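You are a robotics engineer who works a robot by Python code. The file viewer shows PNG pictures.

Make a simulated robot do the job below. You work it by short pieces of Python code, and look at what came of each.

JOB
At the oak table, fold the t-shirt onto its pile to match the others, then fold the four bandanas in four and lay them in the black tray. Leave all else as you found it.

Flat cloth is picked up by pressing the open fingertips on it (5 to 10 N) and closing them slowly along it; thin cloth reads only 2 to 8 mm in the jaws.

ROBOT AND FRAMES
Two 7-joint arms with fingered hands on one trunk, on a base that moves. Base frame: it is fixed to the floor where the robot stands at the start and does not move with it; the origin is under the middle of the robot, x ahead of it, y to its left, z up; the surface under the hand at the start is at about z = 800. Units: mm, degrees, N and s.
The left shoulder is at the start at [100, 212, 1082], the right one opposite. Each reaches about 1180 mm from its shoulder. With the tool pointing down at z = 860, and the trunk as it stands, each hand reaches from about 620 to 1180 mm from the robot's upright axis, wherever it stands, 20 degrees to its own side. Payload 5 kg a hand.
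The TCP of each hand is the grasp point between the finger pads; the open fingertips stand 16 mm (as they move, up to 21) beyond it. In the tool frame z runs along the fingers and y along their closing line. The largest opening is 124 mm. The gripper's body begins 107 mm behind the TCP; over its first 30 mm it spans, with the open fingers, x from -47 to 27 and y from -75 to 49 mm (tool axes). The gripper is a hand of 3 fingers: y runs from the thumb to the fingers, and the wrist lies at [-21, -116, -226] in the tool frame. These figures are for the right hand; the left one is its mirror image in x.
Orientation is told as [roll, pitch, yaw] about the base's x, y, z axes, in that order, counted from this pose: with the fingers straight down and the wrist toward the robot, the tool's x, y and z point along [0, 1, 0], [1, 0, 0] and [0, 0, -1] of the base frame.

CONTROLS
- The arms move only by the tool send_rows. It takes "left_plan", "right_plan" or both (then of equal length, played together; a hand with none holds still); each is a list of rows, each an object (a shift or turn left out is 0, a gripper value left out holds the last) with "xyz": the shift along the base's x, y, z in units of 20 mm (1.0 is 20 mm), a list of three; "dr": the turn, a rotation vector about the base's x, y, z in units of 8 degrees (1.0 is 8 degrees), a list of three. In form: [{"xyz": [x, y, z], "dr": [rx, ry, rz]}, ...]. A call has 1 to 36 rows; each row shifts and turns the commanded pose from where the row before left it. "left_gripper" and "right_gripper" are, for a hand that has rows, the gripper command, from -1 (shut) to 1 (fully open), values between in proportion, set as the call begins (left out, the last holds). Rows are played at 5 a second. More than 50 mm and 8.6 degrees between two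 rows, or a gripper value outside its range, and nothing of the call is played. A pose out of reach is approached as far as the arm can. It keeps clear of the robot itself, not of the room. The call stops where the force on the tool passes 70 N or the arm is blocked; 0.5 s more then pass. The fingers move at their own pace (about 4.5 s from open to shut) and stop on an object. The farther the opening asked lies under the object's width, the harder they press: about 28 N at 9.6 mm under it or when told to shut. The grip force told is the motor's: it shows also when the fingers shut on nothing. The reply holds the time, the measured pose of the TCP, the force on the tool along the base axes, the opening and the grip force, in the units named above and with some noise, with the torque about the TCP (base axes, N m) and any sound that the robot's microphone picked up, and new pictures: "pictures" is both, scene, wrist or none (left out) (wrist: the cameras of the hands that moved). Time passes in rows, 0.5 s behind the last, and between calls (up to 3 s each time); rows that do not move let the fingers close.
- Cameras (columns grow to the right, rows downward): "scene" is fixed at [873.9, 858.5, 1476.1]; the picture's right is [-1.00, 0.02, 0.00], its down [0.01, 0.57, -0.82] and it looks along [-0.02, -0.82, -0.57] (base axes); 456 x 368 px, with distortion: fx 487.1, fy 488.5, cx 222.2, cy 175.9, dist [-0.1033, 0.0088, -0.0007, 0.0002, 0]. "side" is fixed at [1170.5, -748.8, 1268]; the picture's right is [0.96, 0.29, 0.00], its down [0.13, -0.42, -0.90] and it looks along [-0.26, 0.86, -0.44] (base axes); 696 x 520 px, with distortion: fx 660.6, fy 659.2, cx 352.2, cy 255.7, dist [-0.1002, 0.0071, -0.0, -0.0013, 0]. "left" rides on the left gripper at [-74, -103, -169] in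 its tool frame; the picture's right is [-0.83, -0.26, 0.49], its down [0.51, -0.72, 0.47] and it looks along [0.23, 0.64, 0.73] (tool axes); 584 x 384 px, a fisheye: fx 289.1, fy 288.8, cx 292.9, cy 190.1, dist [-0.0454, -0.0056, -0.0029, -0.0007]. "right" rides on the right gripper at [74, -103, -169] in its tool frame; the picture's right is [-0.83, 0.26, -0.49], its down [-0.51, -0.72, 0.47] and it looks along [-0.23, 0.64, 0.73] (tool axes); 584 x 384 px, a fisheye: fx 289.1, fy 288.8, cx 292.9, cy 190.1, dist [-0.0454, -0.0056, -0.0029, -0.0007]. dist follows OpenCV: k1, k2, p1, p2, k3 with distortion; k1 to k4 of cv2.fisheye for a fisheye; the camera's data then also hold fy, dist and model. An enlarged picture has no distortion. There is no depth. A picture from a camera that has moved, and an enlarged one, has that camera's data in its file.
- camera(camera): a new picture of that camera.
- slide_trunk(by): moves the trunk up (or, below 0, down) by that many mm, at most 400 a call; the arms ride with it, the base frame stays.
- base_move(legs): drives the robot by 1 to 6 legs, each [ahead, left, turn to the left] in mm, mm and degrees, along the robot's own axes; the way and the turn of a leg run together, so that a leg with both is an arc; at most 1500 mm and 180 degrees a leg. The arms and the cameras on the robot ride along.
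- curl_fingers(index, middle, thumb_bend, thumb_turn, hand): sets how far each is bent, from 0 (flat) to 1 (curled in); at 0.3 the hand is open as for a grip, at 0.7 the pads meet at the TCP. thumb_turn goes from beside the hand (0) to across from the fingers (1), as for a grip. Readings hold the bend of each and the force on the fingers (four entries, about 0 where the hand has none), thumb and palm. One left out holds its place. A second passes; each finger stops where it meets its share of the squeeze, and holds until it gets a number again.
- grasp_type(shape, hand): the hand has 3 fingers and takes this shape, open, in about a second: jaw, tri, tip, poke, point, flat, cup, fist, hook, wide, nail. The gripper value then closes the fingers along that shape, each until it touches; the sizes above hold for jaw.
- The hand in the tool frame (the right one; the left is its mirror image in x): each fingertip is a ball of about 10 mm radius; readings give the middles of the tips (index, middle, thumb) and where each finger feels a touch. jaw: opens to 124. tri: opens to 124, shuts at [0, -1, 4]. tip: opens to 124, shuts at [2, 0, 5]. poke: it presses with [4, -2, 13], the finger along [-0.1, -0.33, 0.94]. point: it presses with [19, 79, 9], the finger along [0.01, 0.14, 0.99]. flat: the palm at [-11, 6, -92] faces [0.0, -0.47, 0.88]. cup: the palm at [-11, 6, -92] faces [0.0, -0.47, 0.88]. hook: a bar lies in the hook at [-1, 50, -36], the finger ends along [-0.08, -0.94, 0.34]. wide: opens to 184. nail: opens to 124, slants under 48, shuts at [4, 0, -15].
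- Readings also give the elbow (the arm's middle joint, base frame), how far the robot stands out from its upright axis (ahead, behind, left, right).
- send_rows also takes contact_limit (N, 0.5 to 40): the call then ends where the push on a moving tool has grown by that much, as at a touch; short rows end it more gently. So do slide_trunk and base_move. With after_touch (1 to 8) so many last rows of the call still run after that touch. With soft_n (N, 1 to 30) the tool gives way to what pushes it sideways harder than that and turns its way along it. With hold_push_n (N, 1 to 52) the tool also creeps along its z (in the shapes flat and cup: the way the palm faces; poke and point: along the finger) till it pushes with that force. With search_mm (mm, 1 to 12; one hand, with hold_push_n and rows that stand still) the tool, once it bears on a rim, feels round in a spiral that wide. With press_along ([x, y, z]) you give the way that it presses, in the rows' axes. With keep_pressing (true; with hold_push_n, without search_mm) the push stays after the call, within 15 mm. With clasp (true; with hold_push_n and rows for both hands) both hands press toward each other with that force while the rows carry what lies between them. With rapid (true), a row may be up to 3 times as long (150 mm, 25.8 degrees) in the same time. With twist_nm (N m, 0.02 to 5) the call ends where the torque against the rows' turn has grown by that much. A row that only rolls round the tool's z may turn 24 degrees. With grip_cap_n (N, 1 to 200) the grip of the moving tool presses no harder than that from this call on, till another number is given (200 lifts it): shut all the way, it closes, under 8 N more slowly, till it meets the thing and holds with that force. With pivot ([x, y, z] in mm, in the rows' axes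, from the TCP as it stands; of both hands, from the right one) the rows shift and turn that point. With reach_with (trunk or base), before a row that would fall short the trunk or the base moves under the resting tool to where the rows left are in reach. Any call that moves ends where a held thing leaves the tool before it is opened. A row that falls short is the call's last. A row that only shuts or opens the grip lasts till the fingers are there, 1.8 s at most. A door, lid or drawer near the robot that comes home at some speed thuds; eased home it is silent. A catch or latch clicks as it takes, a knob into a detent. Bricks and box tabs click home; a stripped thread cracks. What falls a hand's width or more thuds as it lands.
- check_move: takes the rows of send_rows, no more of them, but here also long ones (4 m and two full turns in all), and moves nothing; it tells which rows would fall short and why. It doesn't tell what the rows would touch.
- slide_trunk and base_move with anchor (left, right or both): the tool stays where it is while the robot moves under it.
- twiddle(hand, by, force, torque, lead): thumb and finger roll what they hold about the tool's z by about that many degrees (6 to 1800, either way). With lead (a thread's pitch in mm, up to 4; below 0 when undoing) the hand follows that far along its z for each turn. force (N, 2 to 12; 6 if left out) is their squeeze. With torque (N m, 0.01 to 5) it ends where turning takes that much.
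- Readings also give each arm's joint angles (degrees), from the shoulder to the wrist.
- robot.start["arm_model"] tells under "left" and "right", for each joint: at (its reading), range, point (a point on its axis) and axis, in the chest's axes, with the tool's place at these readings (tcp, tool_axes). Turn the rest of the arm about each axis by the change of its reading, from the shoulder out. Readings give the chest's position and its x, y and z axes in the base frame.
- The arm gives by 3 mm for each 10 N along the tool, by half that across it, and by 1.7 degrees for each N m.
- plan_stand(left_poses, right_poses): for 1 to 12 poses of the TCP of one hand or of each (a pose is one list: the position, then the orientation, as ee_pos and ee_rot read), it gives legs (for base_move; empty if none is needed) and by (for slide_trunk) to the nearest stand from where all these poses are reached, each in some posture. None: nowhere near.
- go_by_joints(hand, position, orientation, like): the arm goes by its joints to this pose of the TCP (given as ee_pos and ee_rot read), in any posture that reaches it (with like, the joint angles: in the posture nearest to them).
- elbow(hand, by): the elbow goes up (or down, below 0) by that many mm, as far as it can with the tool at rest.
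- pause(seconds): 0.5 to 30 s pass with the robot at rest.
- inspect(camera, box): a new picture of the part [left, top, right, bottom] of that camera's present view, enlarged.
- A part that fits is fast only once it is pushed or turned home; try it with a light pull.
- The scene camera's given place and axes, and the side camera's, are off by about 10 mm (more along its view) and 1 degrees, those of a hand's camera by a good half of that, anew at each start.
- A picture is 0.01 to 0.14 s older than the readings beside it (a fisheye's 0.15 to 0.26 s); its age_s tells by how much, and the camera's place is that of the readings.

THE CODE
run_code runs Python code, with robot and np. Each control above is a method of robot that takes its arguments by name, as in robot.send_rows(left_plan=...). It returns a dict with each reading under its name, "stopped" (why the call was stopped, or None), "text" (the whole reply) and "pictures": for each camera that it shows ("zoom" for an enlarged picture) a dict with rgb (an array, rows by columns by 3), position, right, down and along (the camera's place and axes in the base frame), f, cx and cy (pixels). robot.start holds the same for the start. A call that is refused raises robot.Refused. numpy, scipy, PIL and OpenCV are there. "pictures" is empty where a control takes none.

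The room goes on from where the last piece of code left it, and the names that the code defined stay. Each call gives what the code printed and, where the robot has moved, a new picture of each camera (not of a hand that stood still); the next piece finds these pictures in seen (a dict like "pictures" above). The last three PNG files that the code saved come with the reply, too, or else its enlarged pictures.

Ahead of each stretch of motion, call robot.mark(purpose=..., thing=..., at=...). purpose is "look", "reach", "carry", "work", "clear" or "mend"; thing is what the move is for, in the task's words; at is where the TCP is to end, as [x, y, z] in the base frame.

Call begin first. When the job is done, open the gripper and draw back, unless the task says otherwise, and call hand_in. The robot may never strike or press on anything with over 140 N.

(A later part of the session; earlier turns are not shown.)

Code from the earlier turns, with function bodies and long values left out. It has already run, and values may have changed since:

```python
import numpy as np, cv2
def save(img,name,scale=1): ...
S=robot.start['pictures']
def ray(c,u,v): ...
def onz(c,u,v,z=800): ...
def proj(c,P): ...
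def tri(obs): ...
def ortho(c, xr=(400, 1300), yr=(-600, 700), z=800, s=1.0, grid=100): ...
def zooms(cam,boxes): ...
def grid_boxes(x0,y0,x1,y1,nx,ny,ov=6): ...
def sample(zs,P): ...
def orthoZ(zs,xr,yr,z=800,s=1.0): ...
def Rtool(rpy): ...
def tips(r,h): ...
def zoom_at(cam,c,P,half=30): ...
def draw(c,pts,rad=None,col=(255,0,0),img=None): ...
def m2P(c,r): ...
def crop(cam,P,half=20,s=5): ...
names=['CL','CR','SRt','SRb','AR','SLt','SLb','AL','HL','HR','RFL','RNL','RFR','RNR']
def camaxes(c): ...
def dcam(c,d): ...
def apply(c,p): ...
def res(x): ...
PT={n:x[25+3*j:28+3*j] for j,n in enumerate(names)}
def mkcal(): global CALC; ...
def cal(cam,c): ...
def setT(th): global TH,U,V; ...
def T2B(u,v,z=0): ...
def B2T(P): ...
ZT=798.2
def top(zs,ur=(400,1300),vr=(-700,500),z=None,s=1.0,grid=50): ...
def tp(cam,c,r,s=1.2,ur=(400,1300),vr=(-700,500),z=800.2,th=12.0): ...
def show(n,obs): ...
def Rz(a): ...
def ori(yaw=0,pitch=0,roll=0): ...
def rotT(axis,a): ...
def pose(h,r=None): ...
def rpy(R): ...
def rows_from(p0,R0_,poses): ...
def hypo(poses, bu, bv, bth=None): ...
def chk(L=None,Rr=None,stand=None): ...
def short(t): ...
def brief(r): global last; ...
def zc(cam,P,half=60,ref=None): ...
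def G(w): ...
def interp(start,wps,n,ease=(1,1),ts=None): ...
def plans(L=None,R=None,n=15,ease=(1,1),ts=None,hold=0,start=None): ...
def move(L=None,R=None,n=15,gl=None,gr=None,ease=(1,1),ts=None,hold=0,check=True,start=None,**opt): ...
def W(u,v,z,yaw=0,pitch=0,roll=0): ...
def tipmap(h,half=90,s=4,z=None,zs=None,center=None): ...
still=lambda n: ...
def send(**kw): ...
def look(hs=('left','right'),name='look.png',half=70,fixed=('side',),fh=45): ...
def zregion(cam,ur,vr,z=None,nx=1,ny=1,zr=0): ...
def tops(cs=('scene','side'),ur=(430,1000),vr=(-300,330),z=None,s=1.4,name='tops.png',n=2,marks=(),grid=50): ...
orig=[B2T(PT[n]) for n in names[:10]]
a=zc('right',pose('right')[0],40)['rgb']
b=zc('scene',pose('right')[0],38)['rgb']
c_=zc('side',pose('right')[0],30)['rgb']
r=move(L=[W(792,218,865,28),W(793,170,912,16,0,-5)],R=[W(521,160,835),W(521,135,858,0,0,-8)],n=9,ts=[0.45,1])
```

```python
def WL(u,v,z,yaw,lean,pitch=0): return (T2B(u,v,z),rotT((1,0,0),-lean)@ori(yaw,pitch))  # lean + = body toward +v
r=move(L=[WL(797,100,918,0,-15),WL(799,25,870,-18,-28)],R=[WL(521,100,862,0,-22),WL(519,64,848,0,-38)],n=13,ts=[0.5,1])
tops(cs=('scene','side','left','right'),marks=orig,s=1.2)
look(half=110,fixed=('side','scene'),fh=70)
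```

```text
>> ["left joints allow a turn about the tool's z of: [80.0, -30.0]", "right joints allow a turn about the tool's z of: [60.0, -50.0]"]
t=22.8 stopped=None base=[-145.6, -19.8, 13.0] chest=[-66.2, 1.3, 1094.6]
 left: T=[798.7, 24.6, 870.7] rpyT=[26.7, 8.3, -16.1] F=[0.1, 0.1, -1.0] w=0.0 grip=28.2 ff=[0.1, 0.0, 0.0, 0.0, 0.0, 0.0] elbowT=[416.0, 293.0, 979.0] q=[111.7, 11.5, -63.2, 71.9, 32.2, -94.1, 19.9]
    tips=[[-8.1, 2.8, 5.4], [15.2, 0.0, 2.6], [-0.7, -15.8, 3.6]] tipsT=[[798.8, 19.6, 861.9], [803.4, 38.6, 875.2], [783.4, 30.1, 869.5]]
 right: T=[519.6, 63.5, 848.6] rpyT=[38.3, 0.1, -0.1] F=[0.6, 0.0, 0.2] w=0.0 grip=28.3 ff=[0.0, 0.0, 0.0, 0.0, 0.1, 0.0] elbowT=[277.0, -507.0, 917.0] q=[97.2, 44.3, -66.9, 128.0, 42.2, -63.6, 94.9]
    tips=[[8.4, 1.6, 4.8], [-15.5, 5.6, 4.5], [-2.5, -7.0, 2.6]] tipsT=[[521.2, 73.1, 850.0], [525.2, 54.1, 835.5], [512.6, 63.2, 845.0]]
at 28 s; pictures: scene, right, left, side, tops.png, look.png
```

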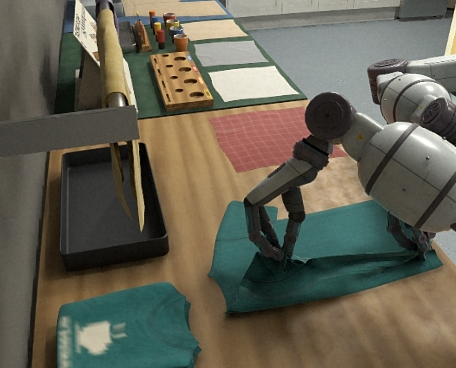

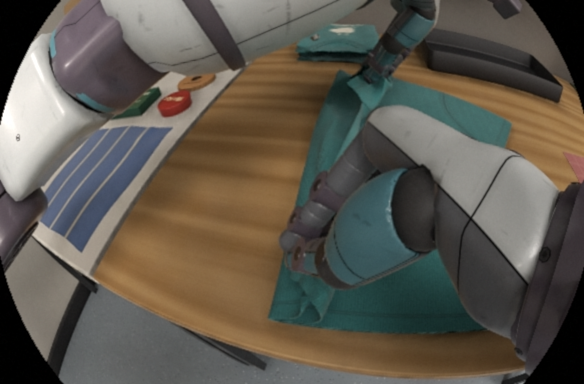

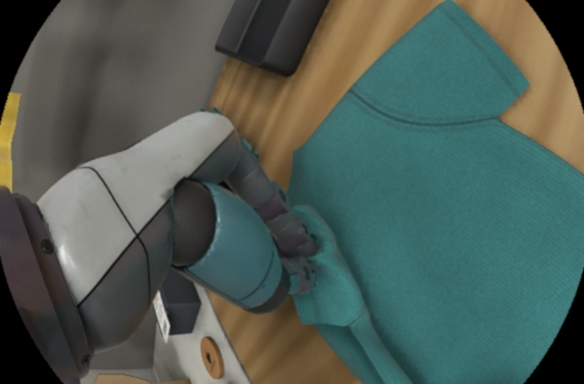

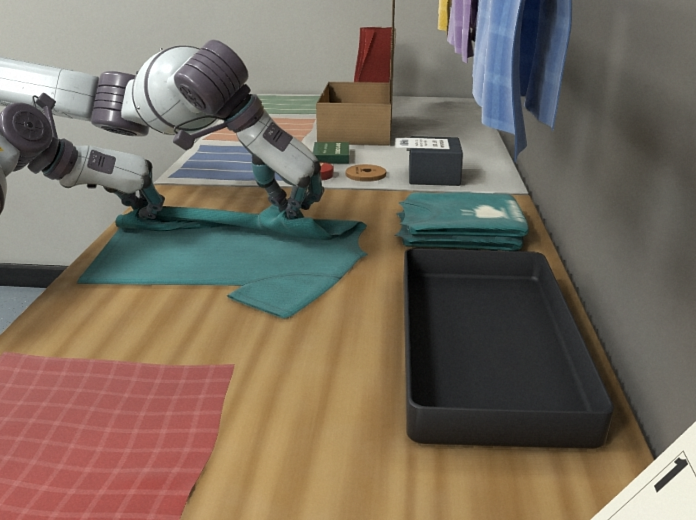

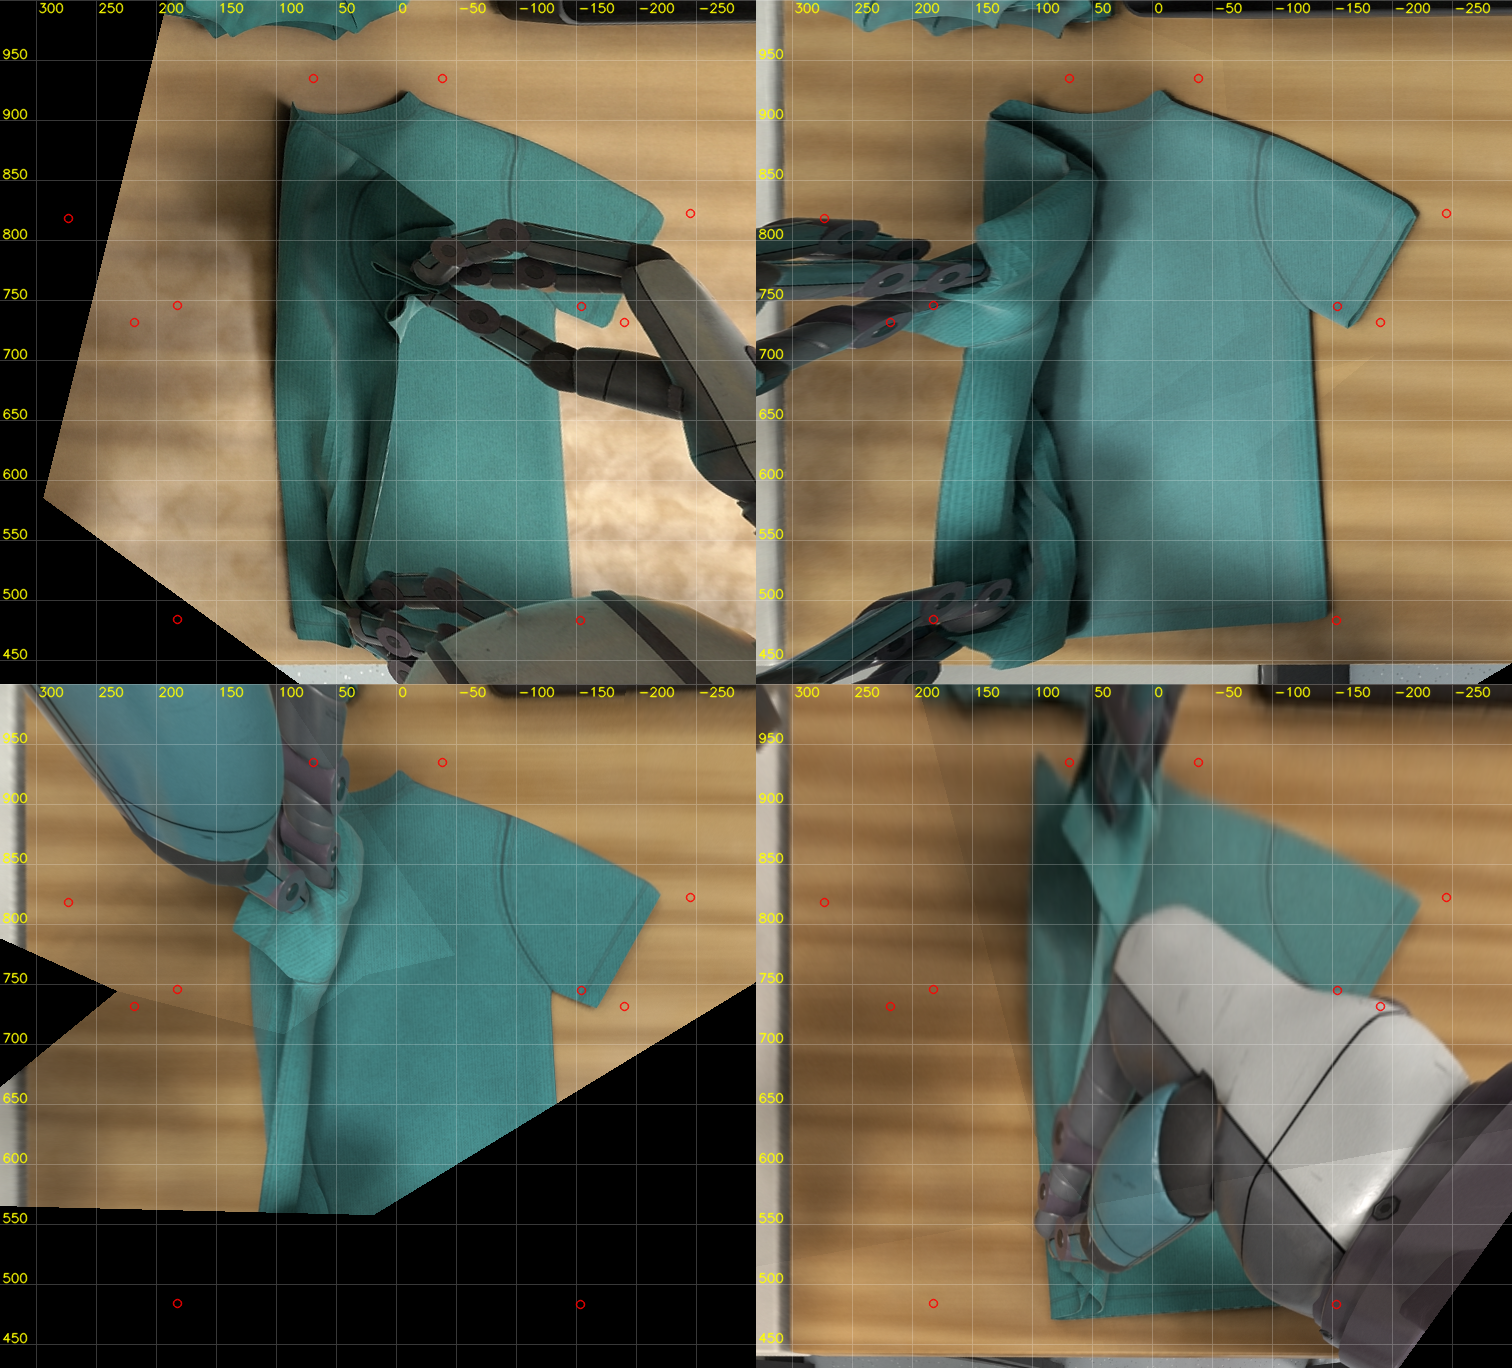

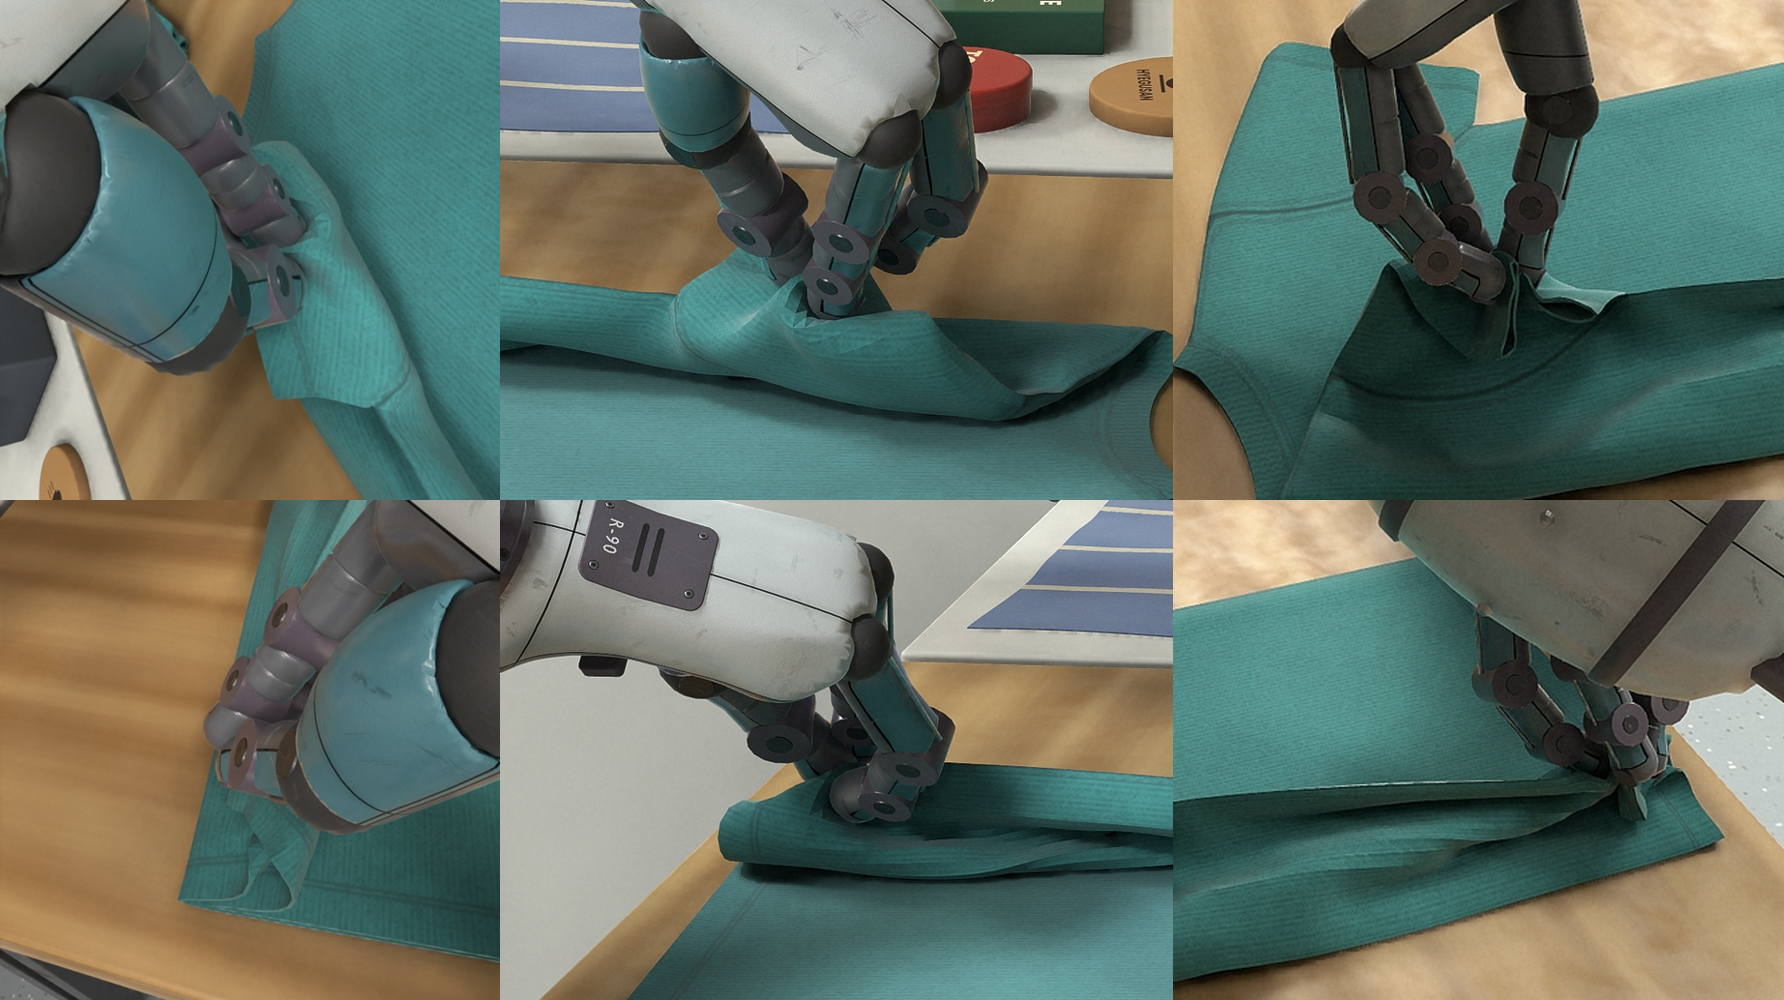

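```python
for lr,ll in [(72,60),(72,70),(80,75),(65,50)]:
    L=[WL(797,85,925,-8,-30),WL(795,148,905,0,-35),WL(796,100,895,-3,-(ll-10)),WL(798,50,873,-5,-ll)]
    Rr=[WL(519,88,890,0,-48),WL(519,116,868,0,-58),WL(519,98,866,0,-(lr-5)),WL(519,80,852,0,-lr)]
    print(lr,ll,short(chk(L,Rr)))
z=zc('right',T2B(480,60,815),45); save(z['rgb'],'hem.png',1.5)
```

```text
72 60 every row is in reach
72 70 every row is in reach
80 75 every row is in reach
65 50 every row is in reach
at 31 s; pictures: scene, side, hem.png
```

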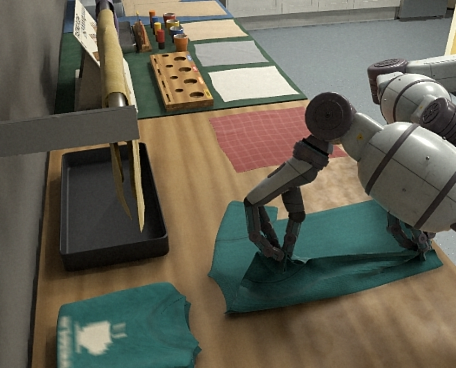

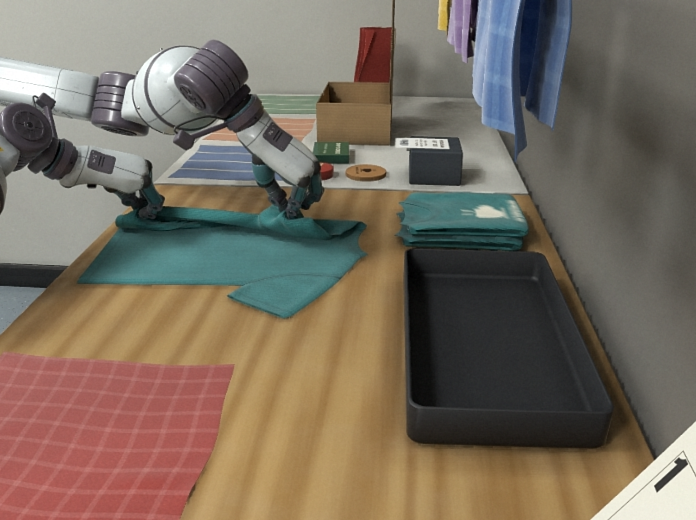

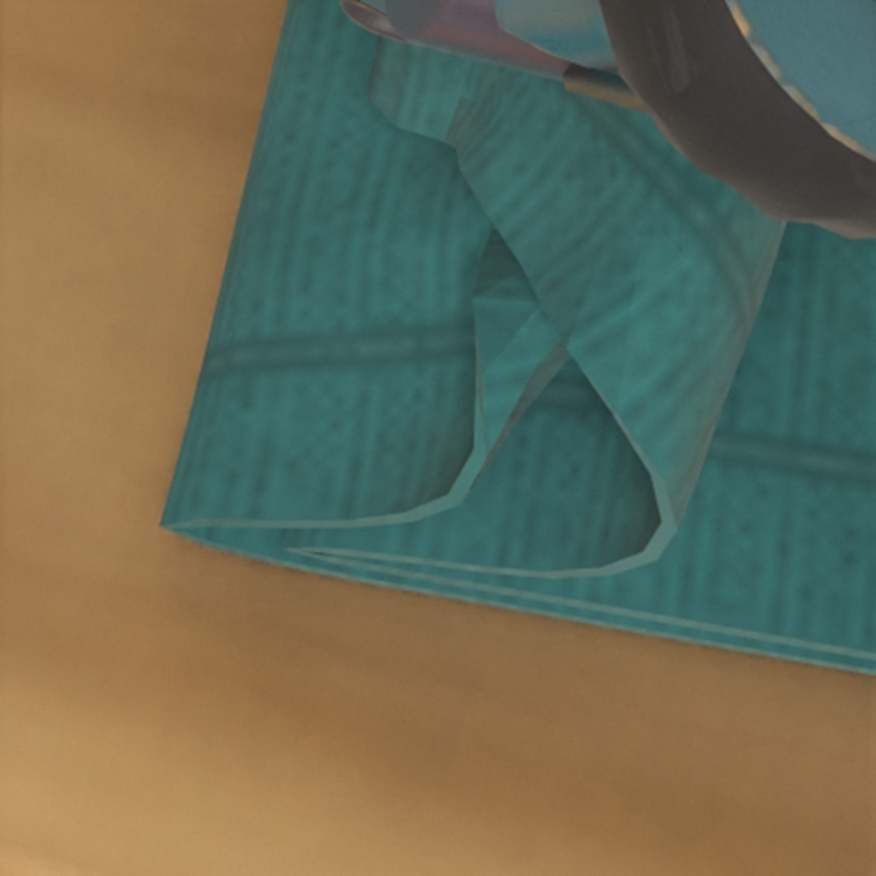

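```python
robot.mark(purpose='mend',thing='t-shirt',at=[float(a) for a in T2B(795,148,905)])
r=move(L=[WL(797,85,922,-8,-32),WL(795,148,908,0,-40)],R=[WL(519,88,886,0,-48),WL(519,120,866,0,-58)],n=12,ts=[0.5,1])
def hemview(h='right',P=None,half=70):
    z=zc(h,P,half); return z['rgb']
def panel(ims,name,H=520):
    save(np.hstack([cv2.resize(i,(int(i.shape[1]*H/i.shape[0]),H),interpolation=cv2.INTER_CUBIC) for i in ims]),name)
tops(cs=('scene','side'),marks=orig,s=1.2)
panel([zc('right',T2B(490,100,825),70)['rgb'],zc('scene',T2B(720,110,840),130)['rgb'],zc('side',T2B(700,110,850),170)['rgb']],'p.png')
```

```text
>> ["left joints allow a turn about the tool's z of: [110.0, -90.0]", "right joints allow a turn about the tool's z of: [100.0, -170.0]"]
t=34.0 stopped=None base=[-145.6, -19.7, 13.0] chest=[-66.3, 1.4, 1094.5]
 left: T=[794.8, 148.2, 907.5] rpyT=[40.1, -0.1, -0.3] F=[-0.3, -0.3, -1.4] w=0.0 grip=27.9 ff=[0.0, 0.1, 0.1, 0.0, 0.0, 0.0] elbowT=[407.0, 356.0, 997.0] q=[114.1, 19.5, -69.2, 79.1, 21.2, -103.0, 28.1]
    tips=[[-7.9, 2.6, 4.9], [15.2, 0.0, 2.6], [1.2, -15.8, 4.0]] tipsT=[[797.4, 145.3, 898.7], [794.9, 161.5, 915.3], [779.1, 151.8, 905.2]]
 right: T=[518.6, 120.2, 865.4] rpyT=[57.8, -0.3, 0.0] F=[0.4, -0.2, 0.4] w=0.0 grip=27.7 ff=[0.0, 0.1, 0.0, 0.0, 0.0, 0.0] elbowT=[260.0, -487.0, 859.0] q=[87.8, 41.2, -62.5, 126.5, 33.9, -48.6, 104.2]
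    tips=[[8.4, 1.6, 4.8], [-15.5, 5.6, 4.5], [-2.5, -7.0, 2.6]] tipsT=[[520.2, 128.8, 870.0], [524.3, 115.8, 849.9], [511.7, 121.1, 861.9]]
at 36 s; pictures: scene, right, left, side, tops.png, p.png
```

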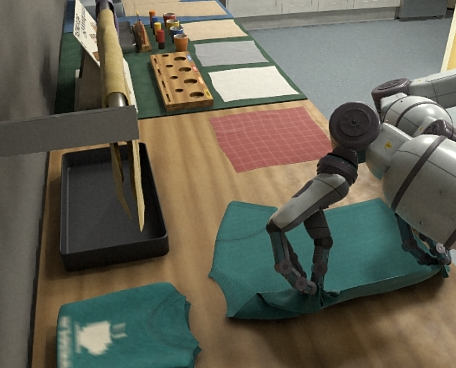

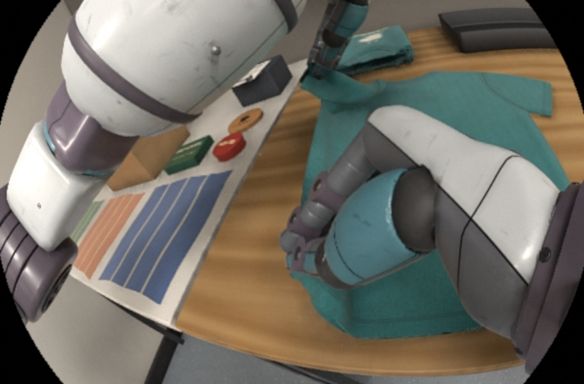

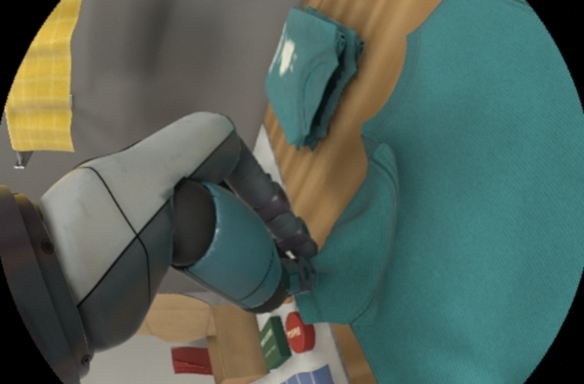

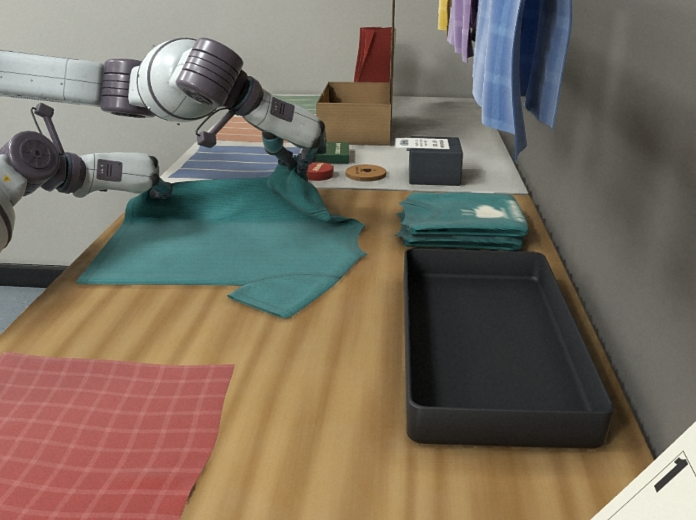

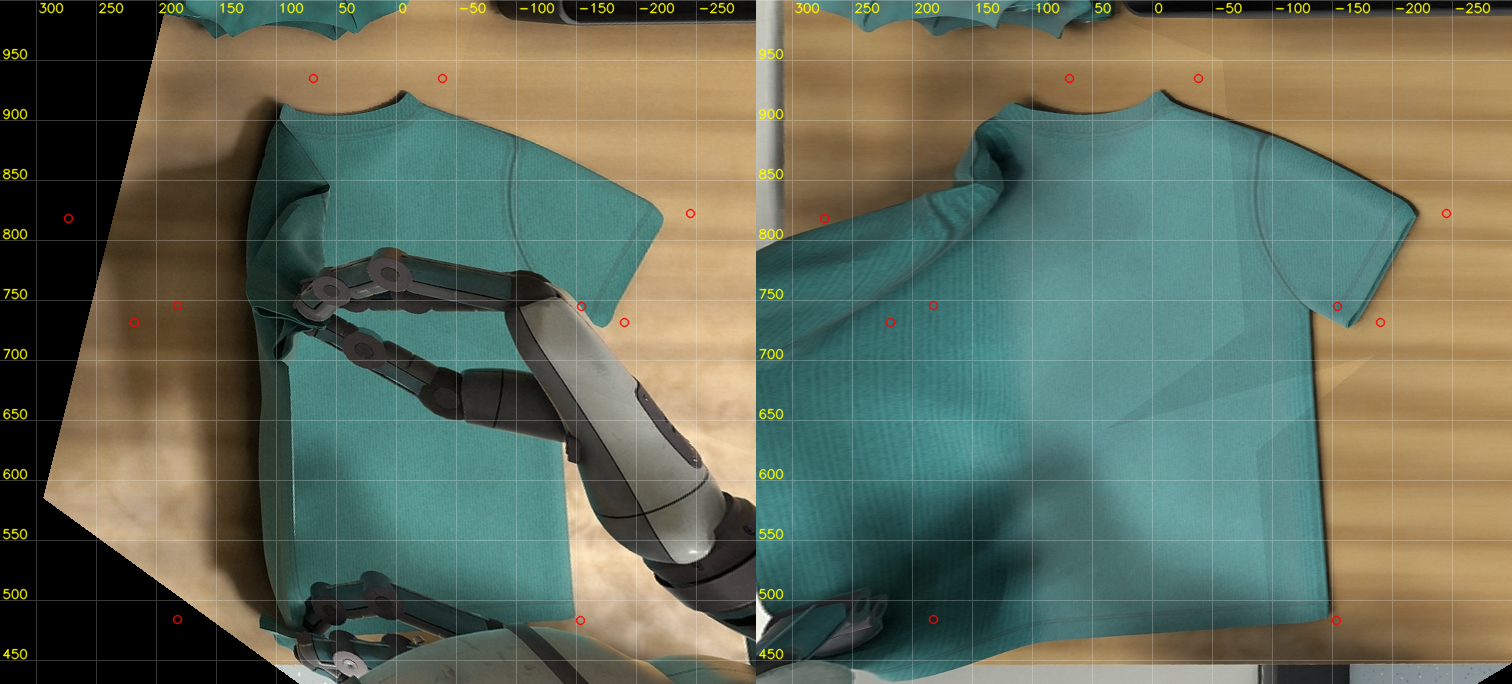

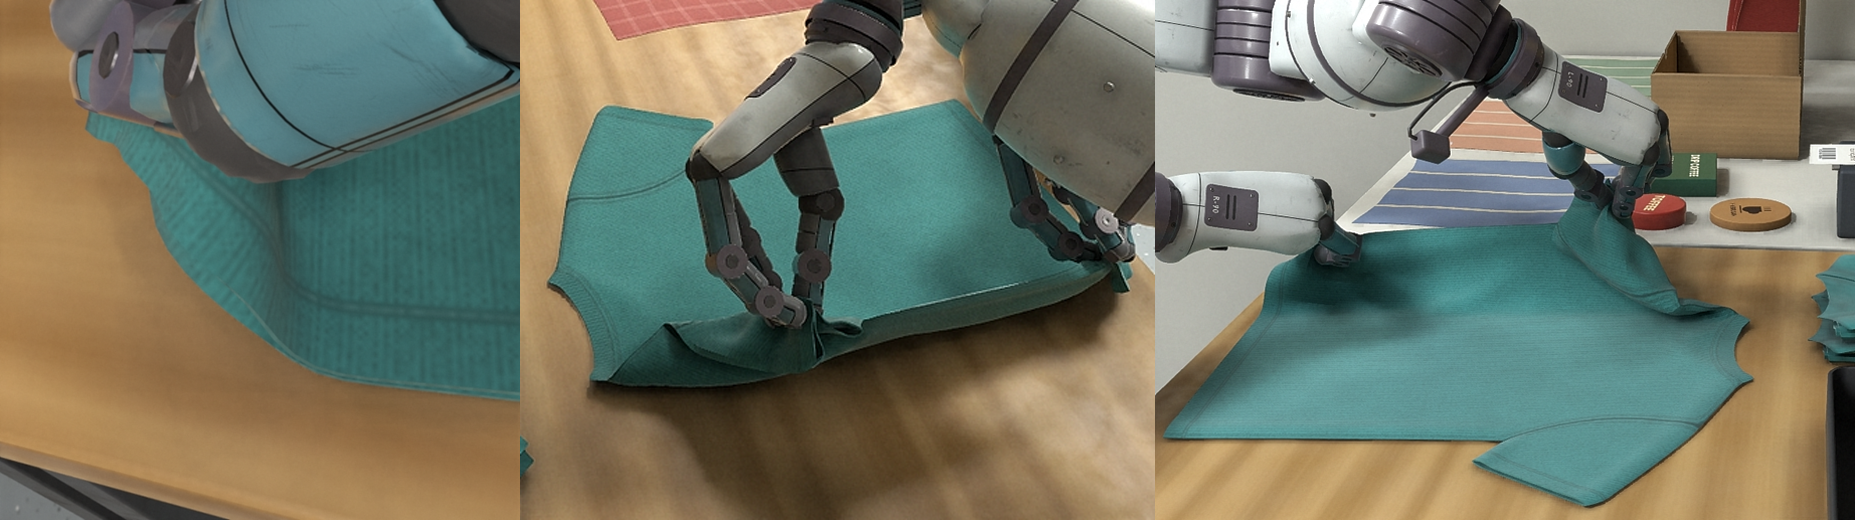

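```python
r=move(L=[WL(793,200,872,6,-35)],R=[WL(519,136,850,0,-56)],n=7)
tops(cs=('scene','side'),marks=orig,s=1.2)
panel([zc('right',T2B(490,110,825),70)['rgb'],zc('scene',T2B(720,110,840),130)['rgb'],zc('side',T2B(700,110,850),170)['rgb']],'p.png')
```

```text
>> ["left joints allow a turn about the tool's z of: [120.0, -100.0]", "right joints allow a turn about the tool's z of: [100.0, -360.0]"]
t=41.4 stopped=None base=[-145.6, -19.8, 13.0] chest=[-66.4, 1.6, 1094.9]
 left: T=[793.6, 200.1, 872.2] rpyT=[34.8, -3.4, 5.0] F=[-0.5, -0.6, -0.9] w=0.0 grip=27.6 ff=[0.0, 0.0, 0.1, 0.1, 0.0, 0.0] elbowT=[386.0, 400.0, 971.0] q=[110.0, 25.0, -67.0, 82.4, 19.9, -100.4, 34.7]
    tips=[[-7.9, 2.6, 4.9], [15.2, 0.0, 2.6], [1.2, -15.8, 4.0]] tipsT=[[797.0, 196.7, 863.8], [792.0, 214.0, 878.7], [777.8, 202.0, 868.7]]
 right: T=[518.9, 136.1, 849.4] rpyT=[56.0, 0.2, -0.2] F=[0.4, 0.1, 0.1] w=0.0 grip=27.8 ff=[0.0, 0.0, 0.0, 0.0, 0.1, 0.0] elbowT=[268.0, -471.0, 849.0] q=[87.5, 38.8, -63.5, 125.4, 32.2, -51.0, 104.0]
    tips=[[8.4, 1.6, 4.8], [-15.5, 5.6, 4.5], [-2.5, -7.0, 2.6]] tipsT=[[520.5, 144.8, 853.7], [524.4, 131.1, 834.0], [511.9, 136.9, 845.9]]
at 44 s; pictures: scene, right, left, side, tops.png, p.png
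```

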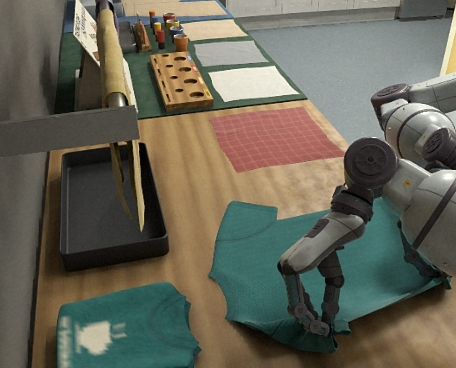

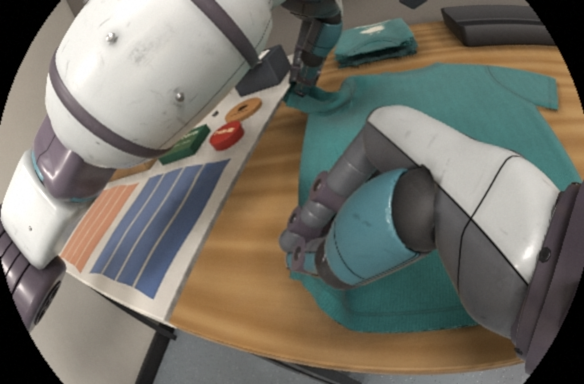

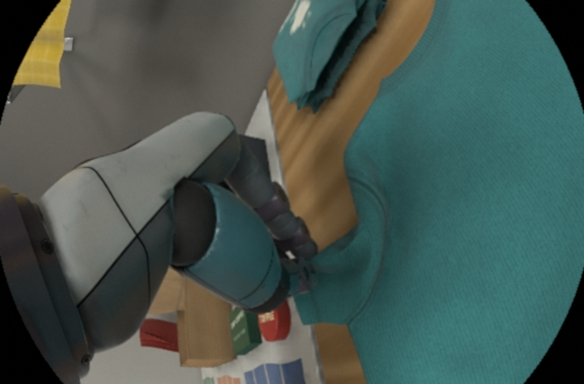

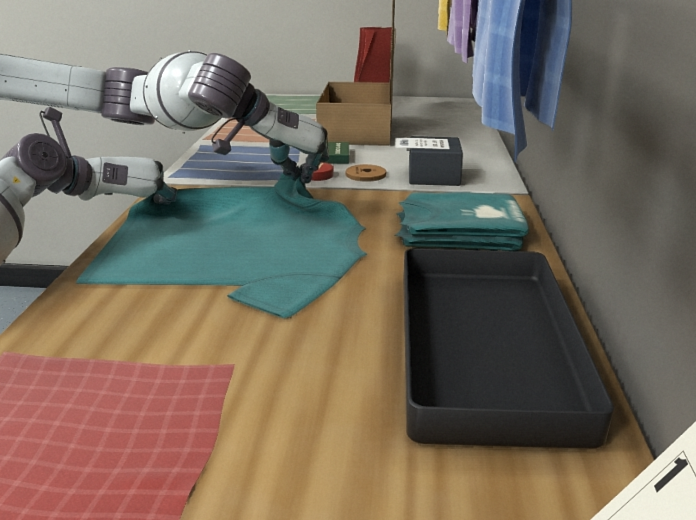

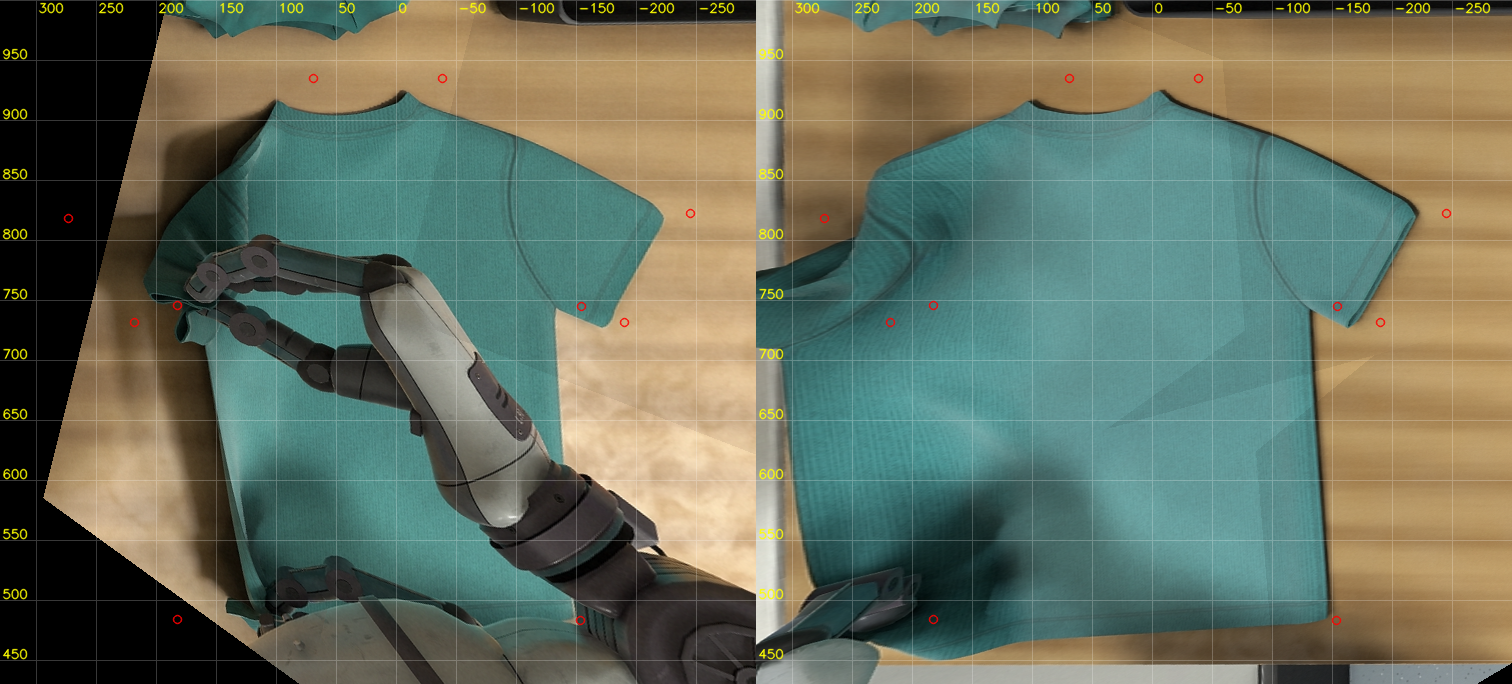

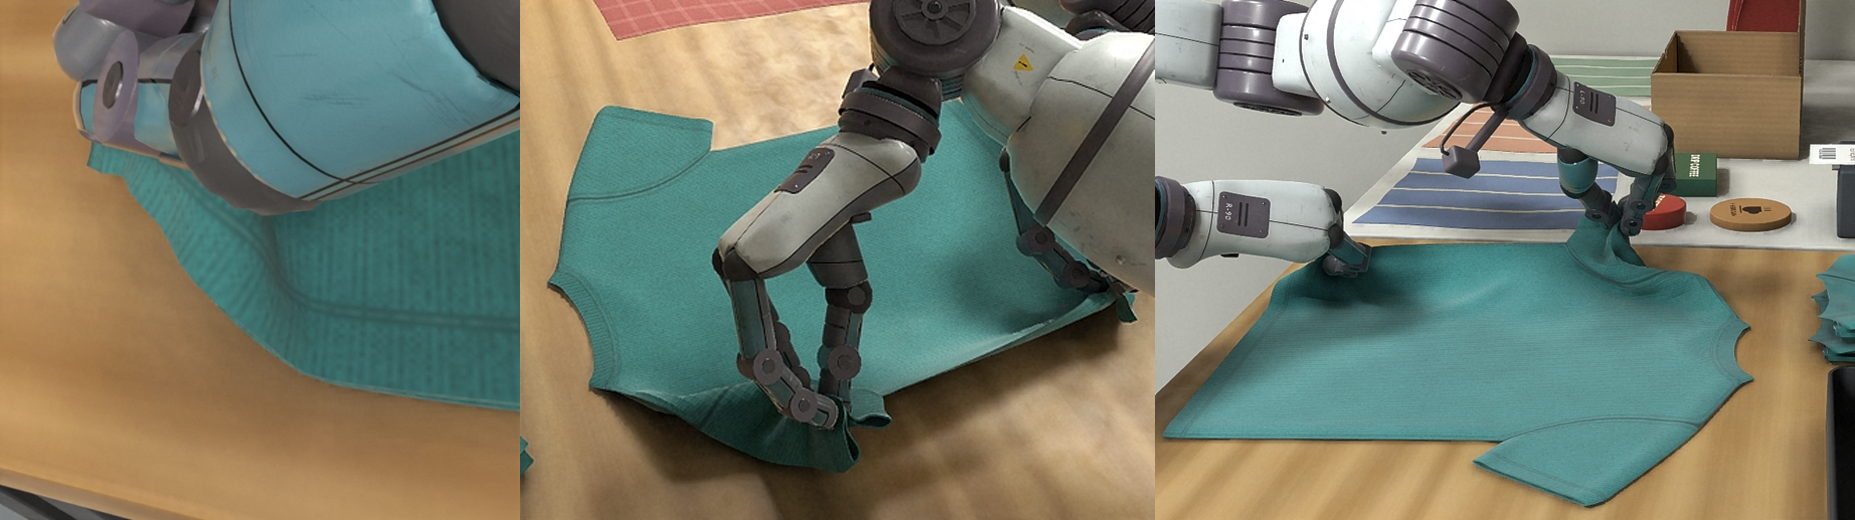

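```python
robot.mark(purpose='work',thing='t-shirt',at=[float(a) for a in T2B(803,60,868)])
r=move(L=[WL(801,140,880,3,-50),WL(804,82,872,0,-62)],R=[WL(521,114,853,0,-66),WL(522,92,850,0,-74)],n=12,ts=[0.5,1])
tops(cs=('scene','side'),marks=orig,s=1.2)
panel([zc('right',T2B(490,90,820),70)['rgb'],zc('scene',T2B(720,110,840),130)['rgb'],zc('side',T2B(700,110,850),170)['rgb']],'p.png')
```

```text
>> ["left joints allow a turn about the tool's z of: [90.0, -10.0]", "right joints allow a turn about the tool's z of: [70.0, -150.0]"]
t=46.6 stopped=None base=[-145.6, -19.8, 13.0] chest=[-66.4, 1.4, 1094.4]
 left: T=[803.5, 82.0, 872.0] rpyT=[61.9, 0.1, 0.1] F=[-0.2, -0.1, -1.4] w=0.0 grip=28.1 ff=[0.1, 0.0, 0.0, 0.0, 0.1, 0.0] elbowT=[424.0, 249.0, 997.0] q=[115.6, 6.7, -82.6, 65.3, 10.6, -106.5, 23.6]
    tips=[[-7.9, 2.6, 4.9], [15.2, 0.0, 2.6], [1.2, -15.8, 4.0]] tipsT=[[806.1, 82.6, 862.7], [803.5, 91.4, 884.2], [787.7, 86.1, 871.2]]
 right: T=[521.9, 91.6, 851.0] rpyT=[73.9, 0.0, 0.0] F=[0.4, 0.1, 0.2] w=0.0 grip=27.8 ff=[0.0, 0.1, 0.0, 0.0, 0.0, 0.0] elbowT=[195.0, -514.0, 818.0] q=[75.9, 45.1, -57.0, 124.0, 30.1, -28.2, 108.4]
    tips=[[8.2, 2.5, 4.0], [-15.5, 5.6, 4.5], [-2.5, -7.0, 2.6]] tipsT=[[524.4, 97.7, 857.8], [527.5, 91.6, 834.9], [514.9, 93.4, 847.9]]
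at 49 s; pictures: scene, right, left, side, tops.png, p.png
```

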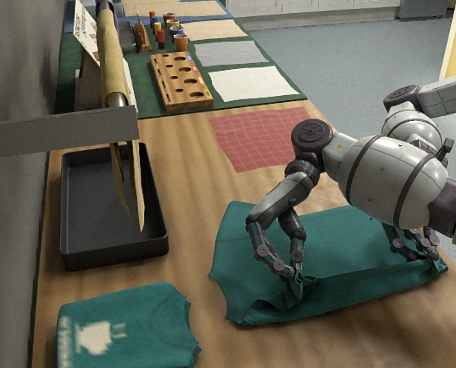

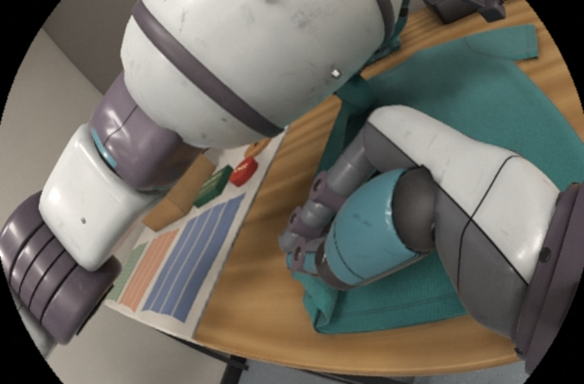

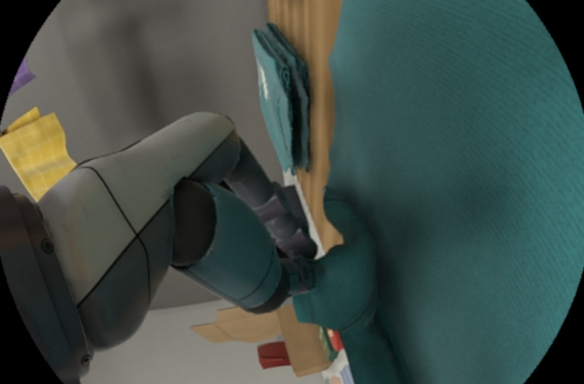

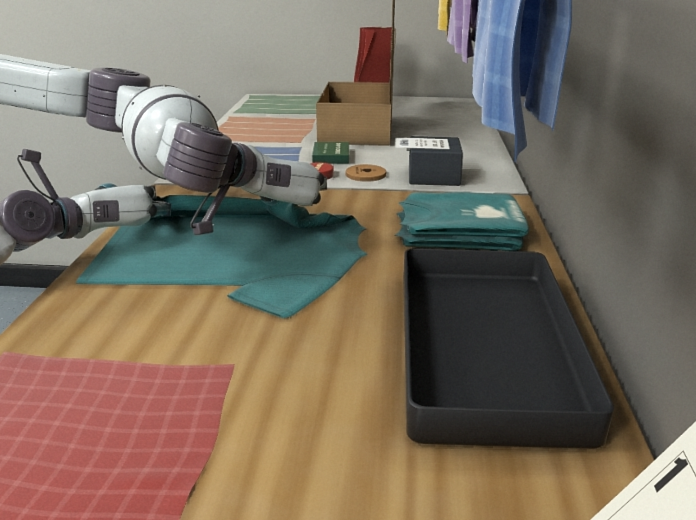

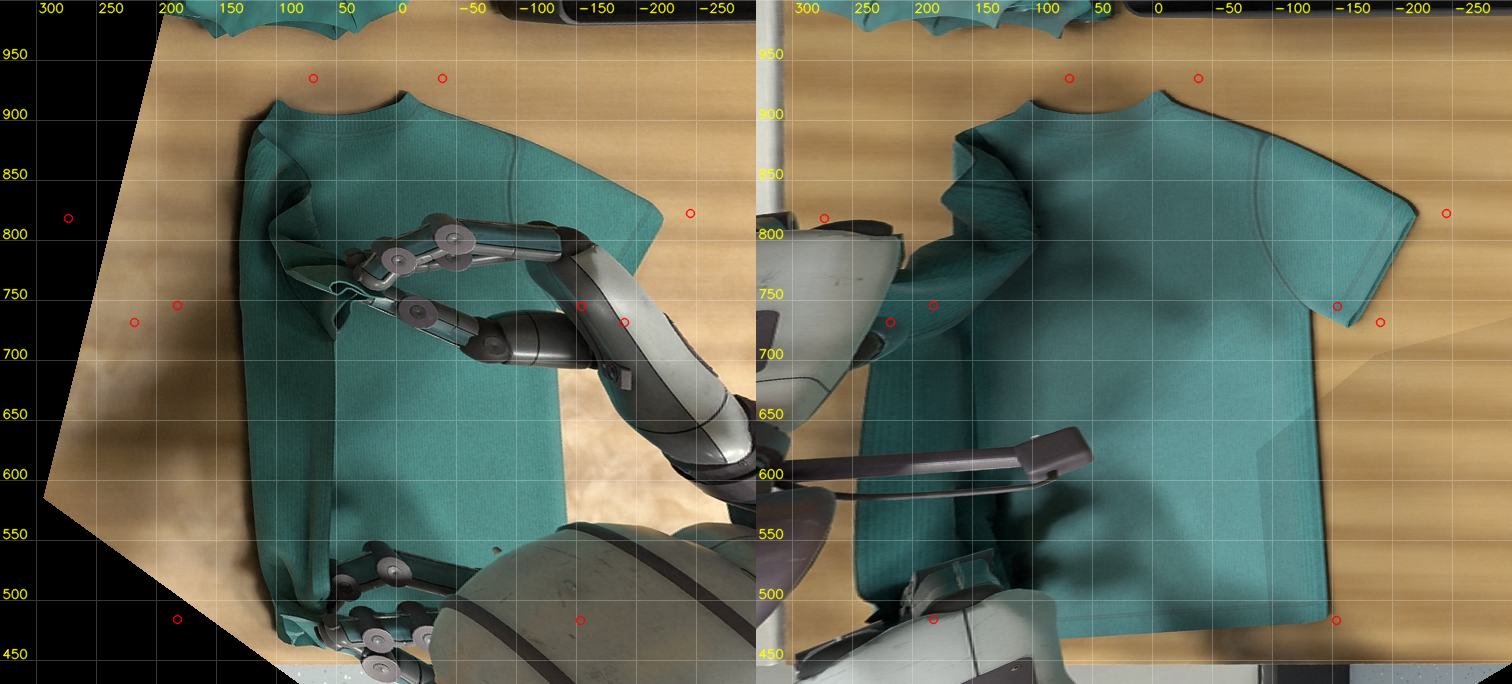

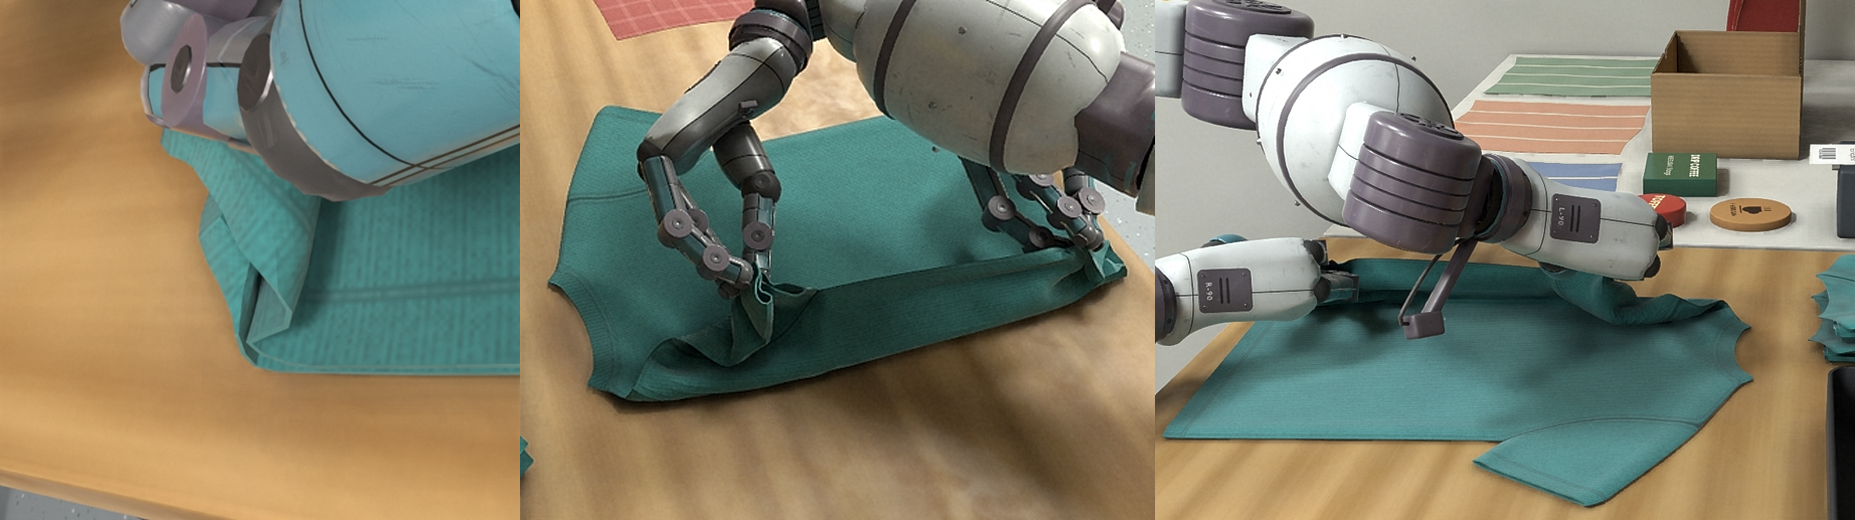

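```python
r=move(L=[WL(804,48,866,0,-66)],R=[WL(519,80,842,0,-76)],n=6)
tops(cs=('scene','side'),marks=orig,s=1.2)
panel([zc('right',T2B(490,90,820),70)['rgb'],zc('scene',T2B(720,110,840),130)['rgb'],zc('left',T2B(800,70,835),90)['rgb']],'p.png')
```

```text
>> ["left joints allow a turn about the tool's z of: [80.0, -10.0]", "right joints allow a turn about the tool's z of: [60.0, -150.0]"]
t=53.6 stopped=None base=[-145.6, -19.8, 13.0] chest=[-66.2, 1.4, 1094.4]
 left: T=[804.3, 48.3, 866.1] rpyT=[66.0, 0.1, -0.1] F=[0.0, 0.0, -2.1] w=0.0 grip=28.1 ff=[0.1, 0.1, 0.0, 0.0, 0.0, 0.1] elbowT=[423.0, 206.0, 995.0] q=[115.4, 1.7, -84.8, 59.8, 8.4, -106.7, 22.3]
    tips=[[-7.9, 2.6, 4.9], [15.2, 0.0, 2.6], [1.2, -15.8, 4.0]] tipsT=[[806.9, 49.5, 856.9], [804.3, 56.8, 878.9], [788.5, 52.4, 865.6]]
 right: T=[519.6, 80.7, 841.7] rpyT=[75.7, 0.0, -0.1] F=[1.0, 0.0, 0.3] w=0.0 grip=28.0 ff=[0.0, 0.1, 0.1, 0.0, 0.0, 0.0] elbowT=[180.0, -521.0, 813.0] q=[73.4, 46.2, -56.1, 123.6, 29.7, -24.8, 108.4]
    tips=[[8.2, 2.5, 4.0], [-15.5, 5.6, 4.5], [-2.5, -7.0, 2.6]] tipsT=[[522.1, 86.6, 848.7], [525.2, 81.3, 825.6], [512.6, 82.6, 838.6]]
at 56 s; pictures: scene, right, left, side, tops.png, p.png
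```

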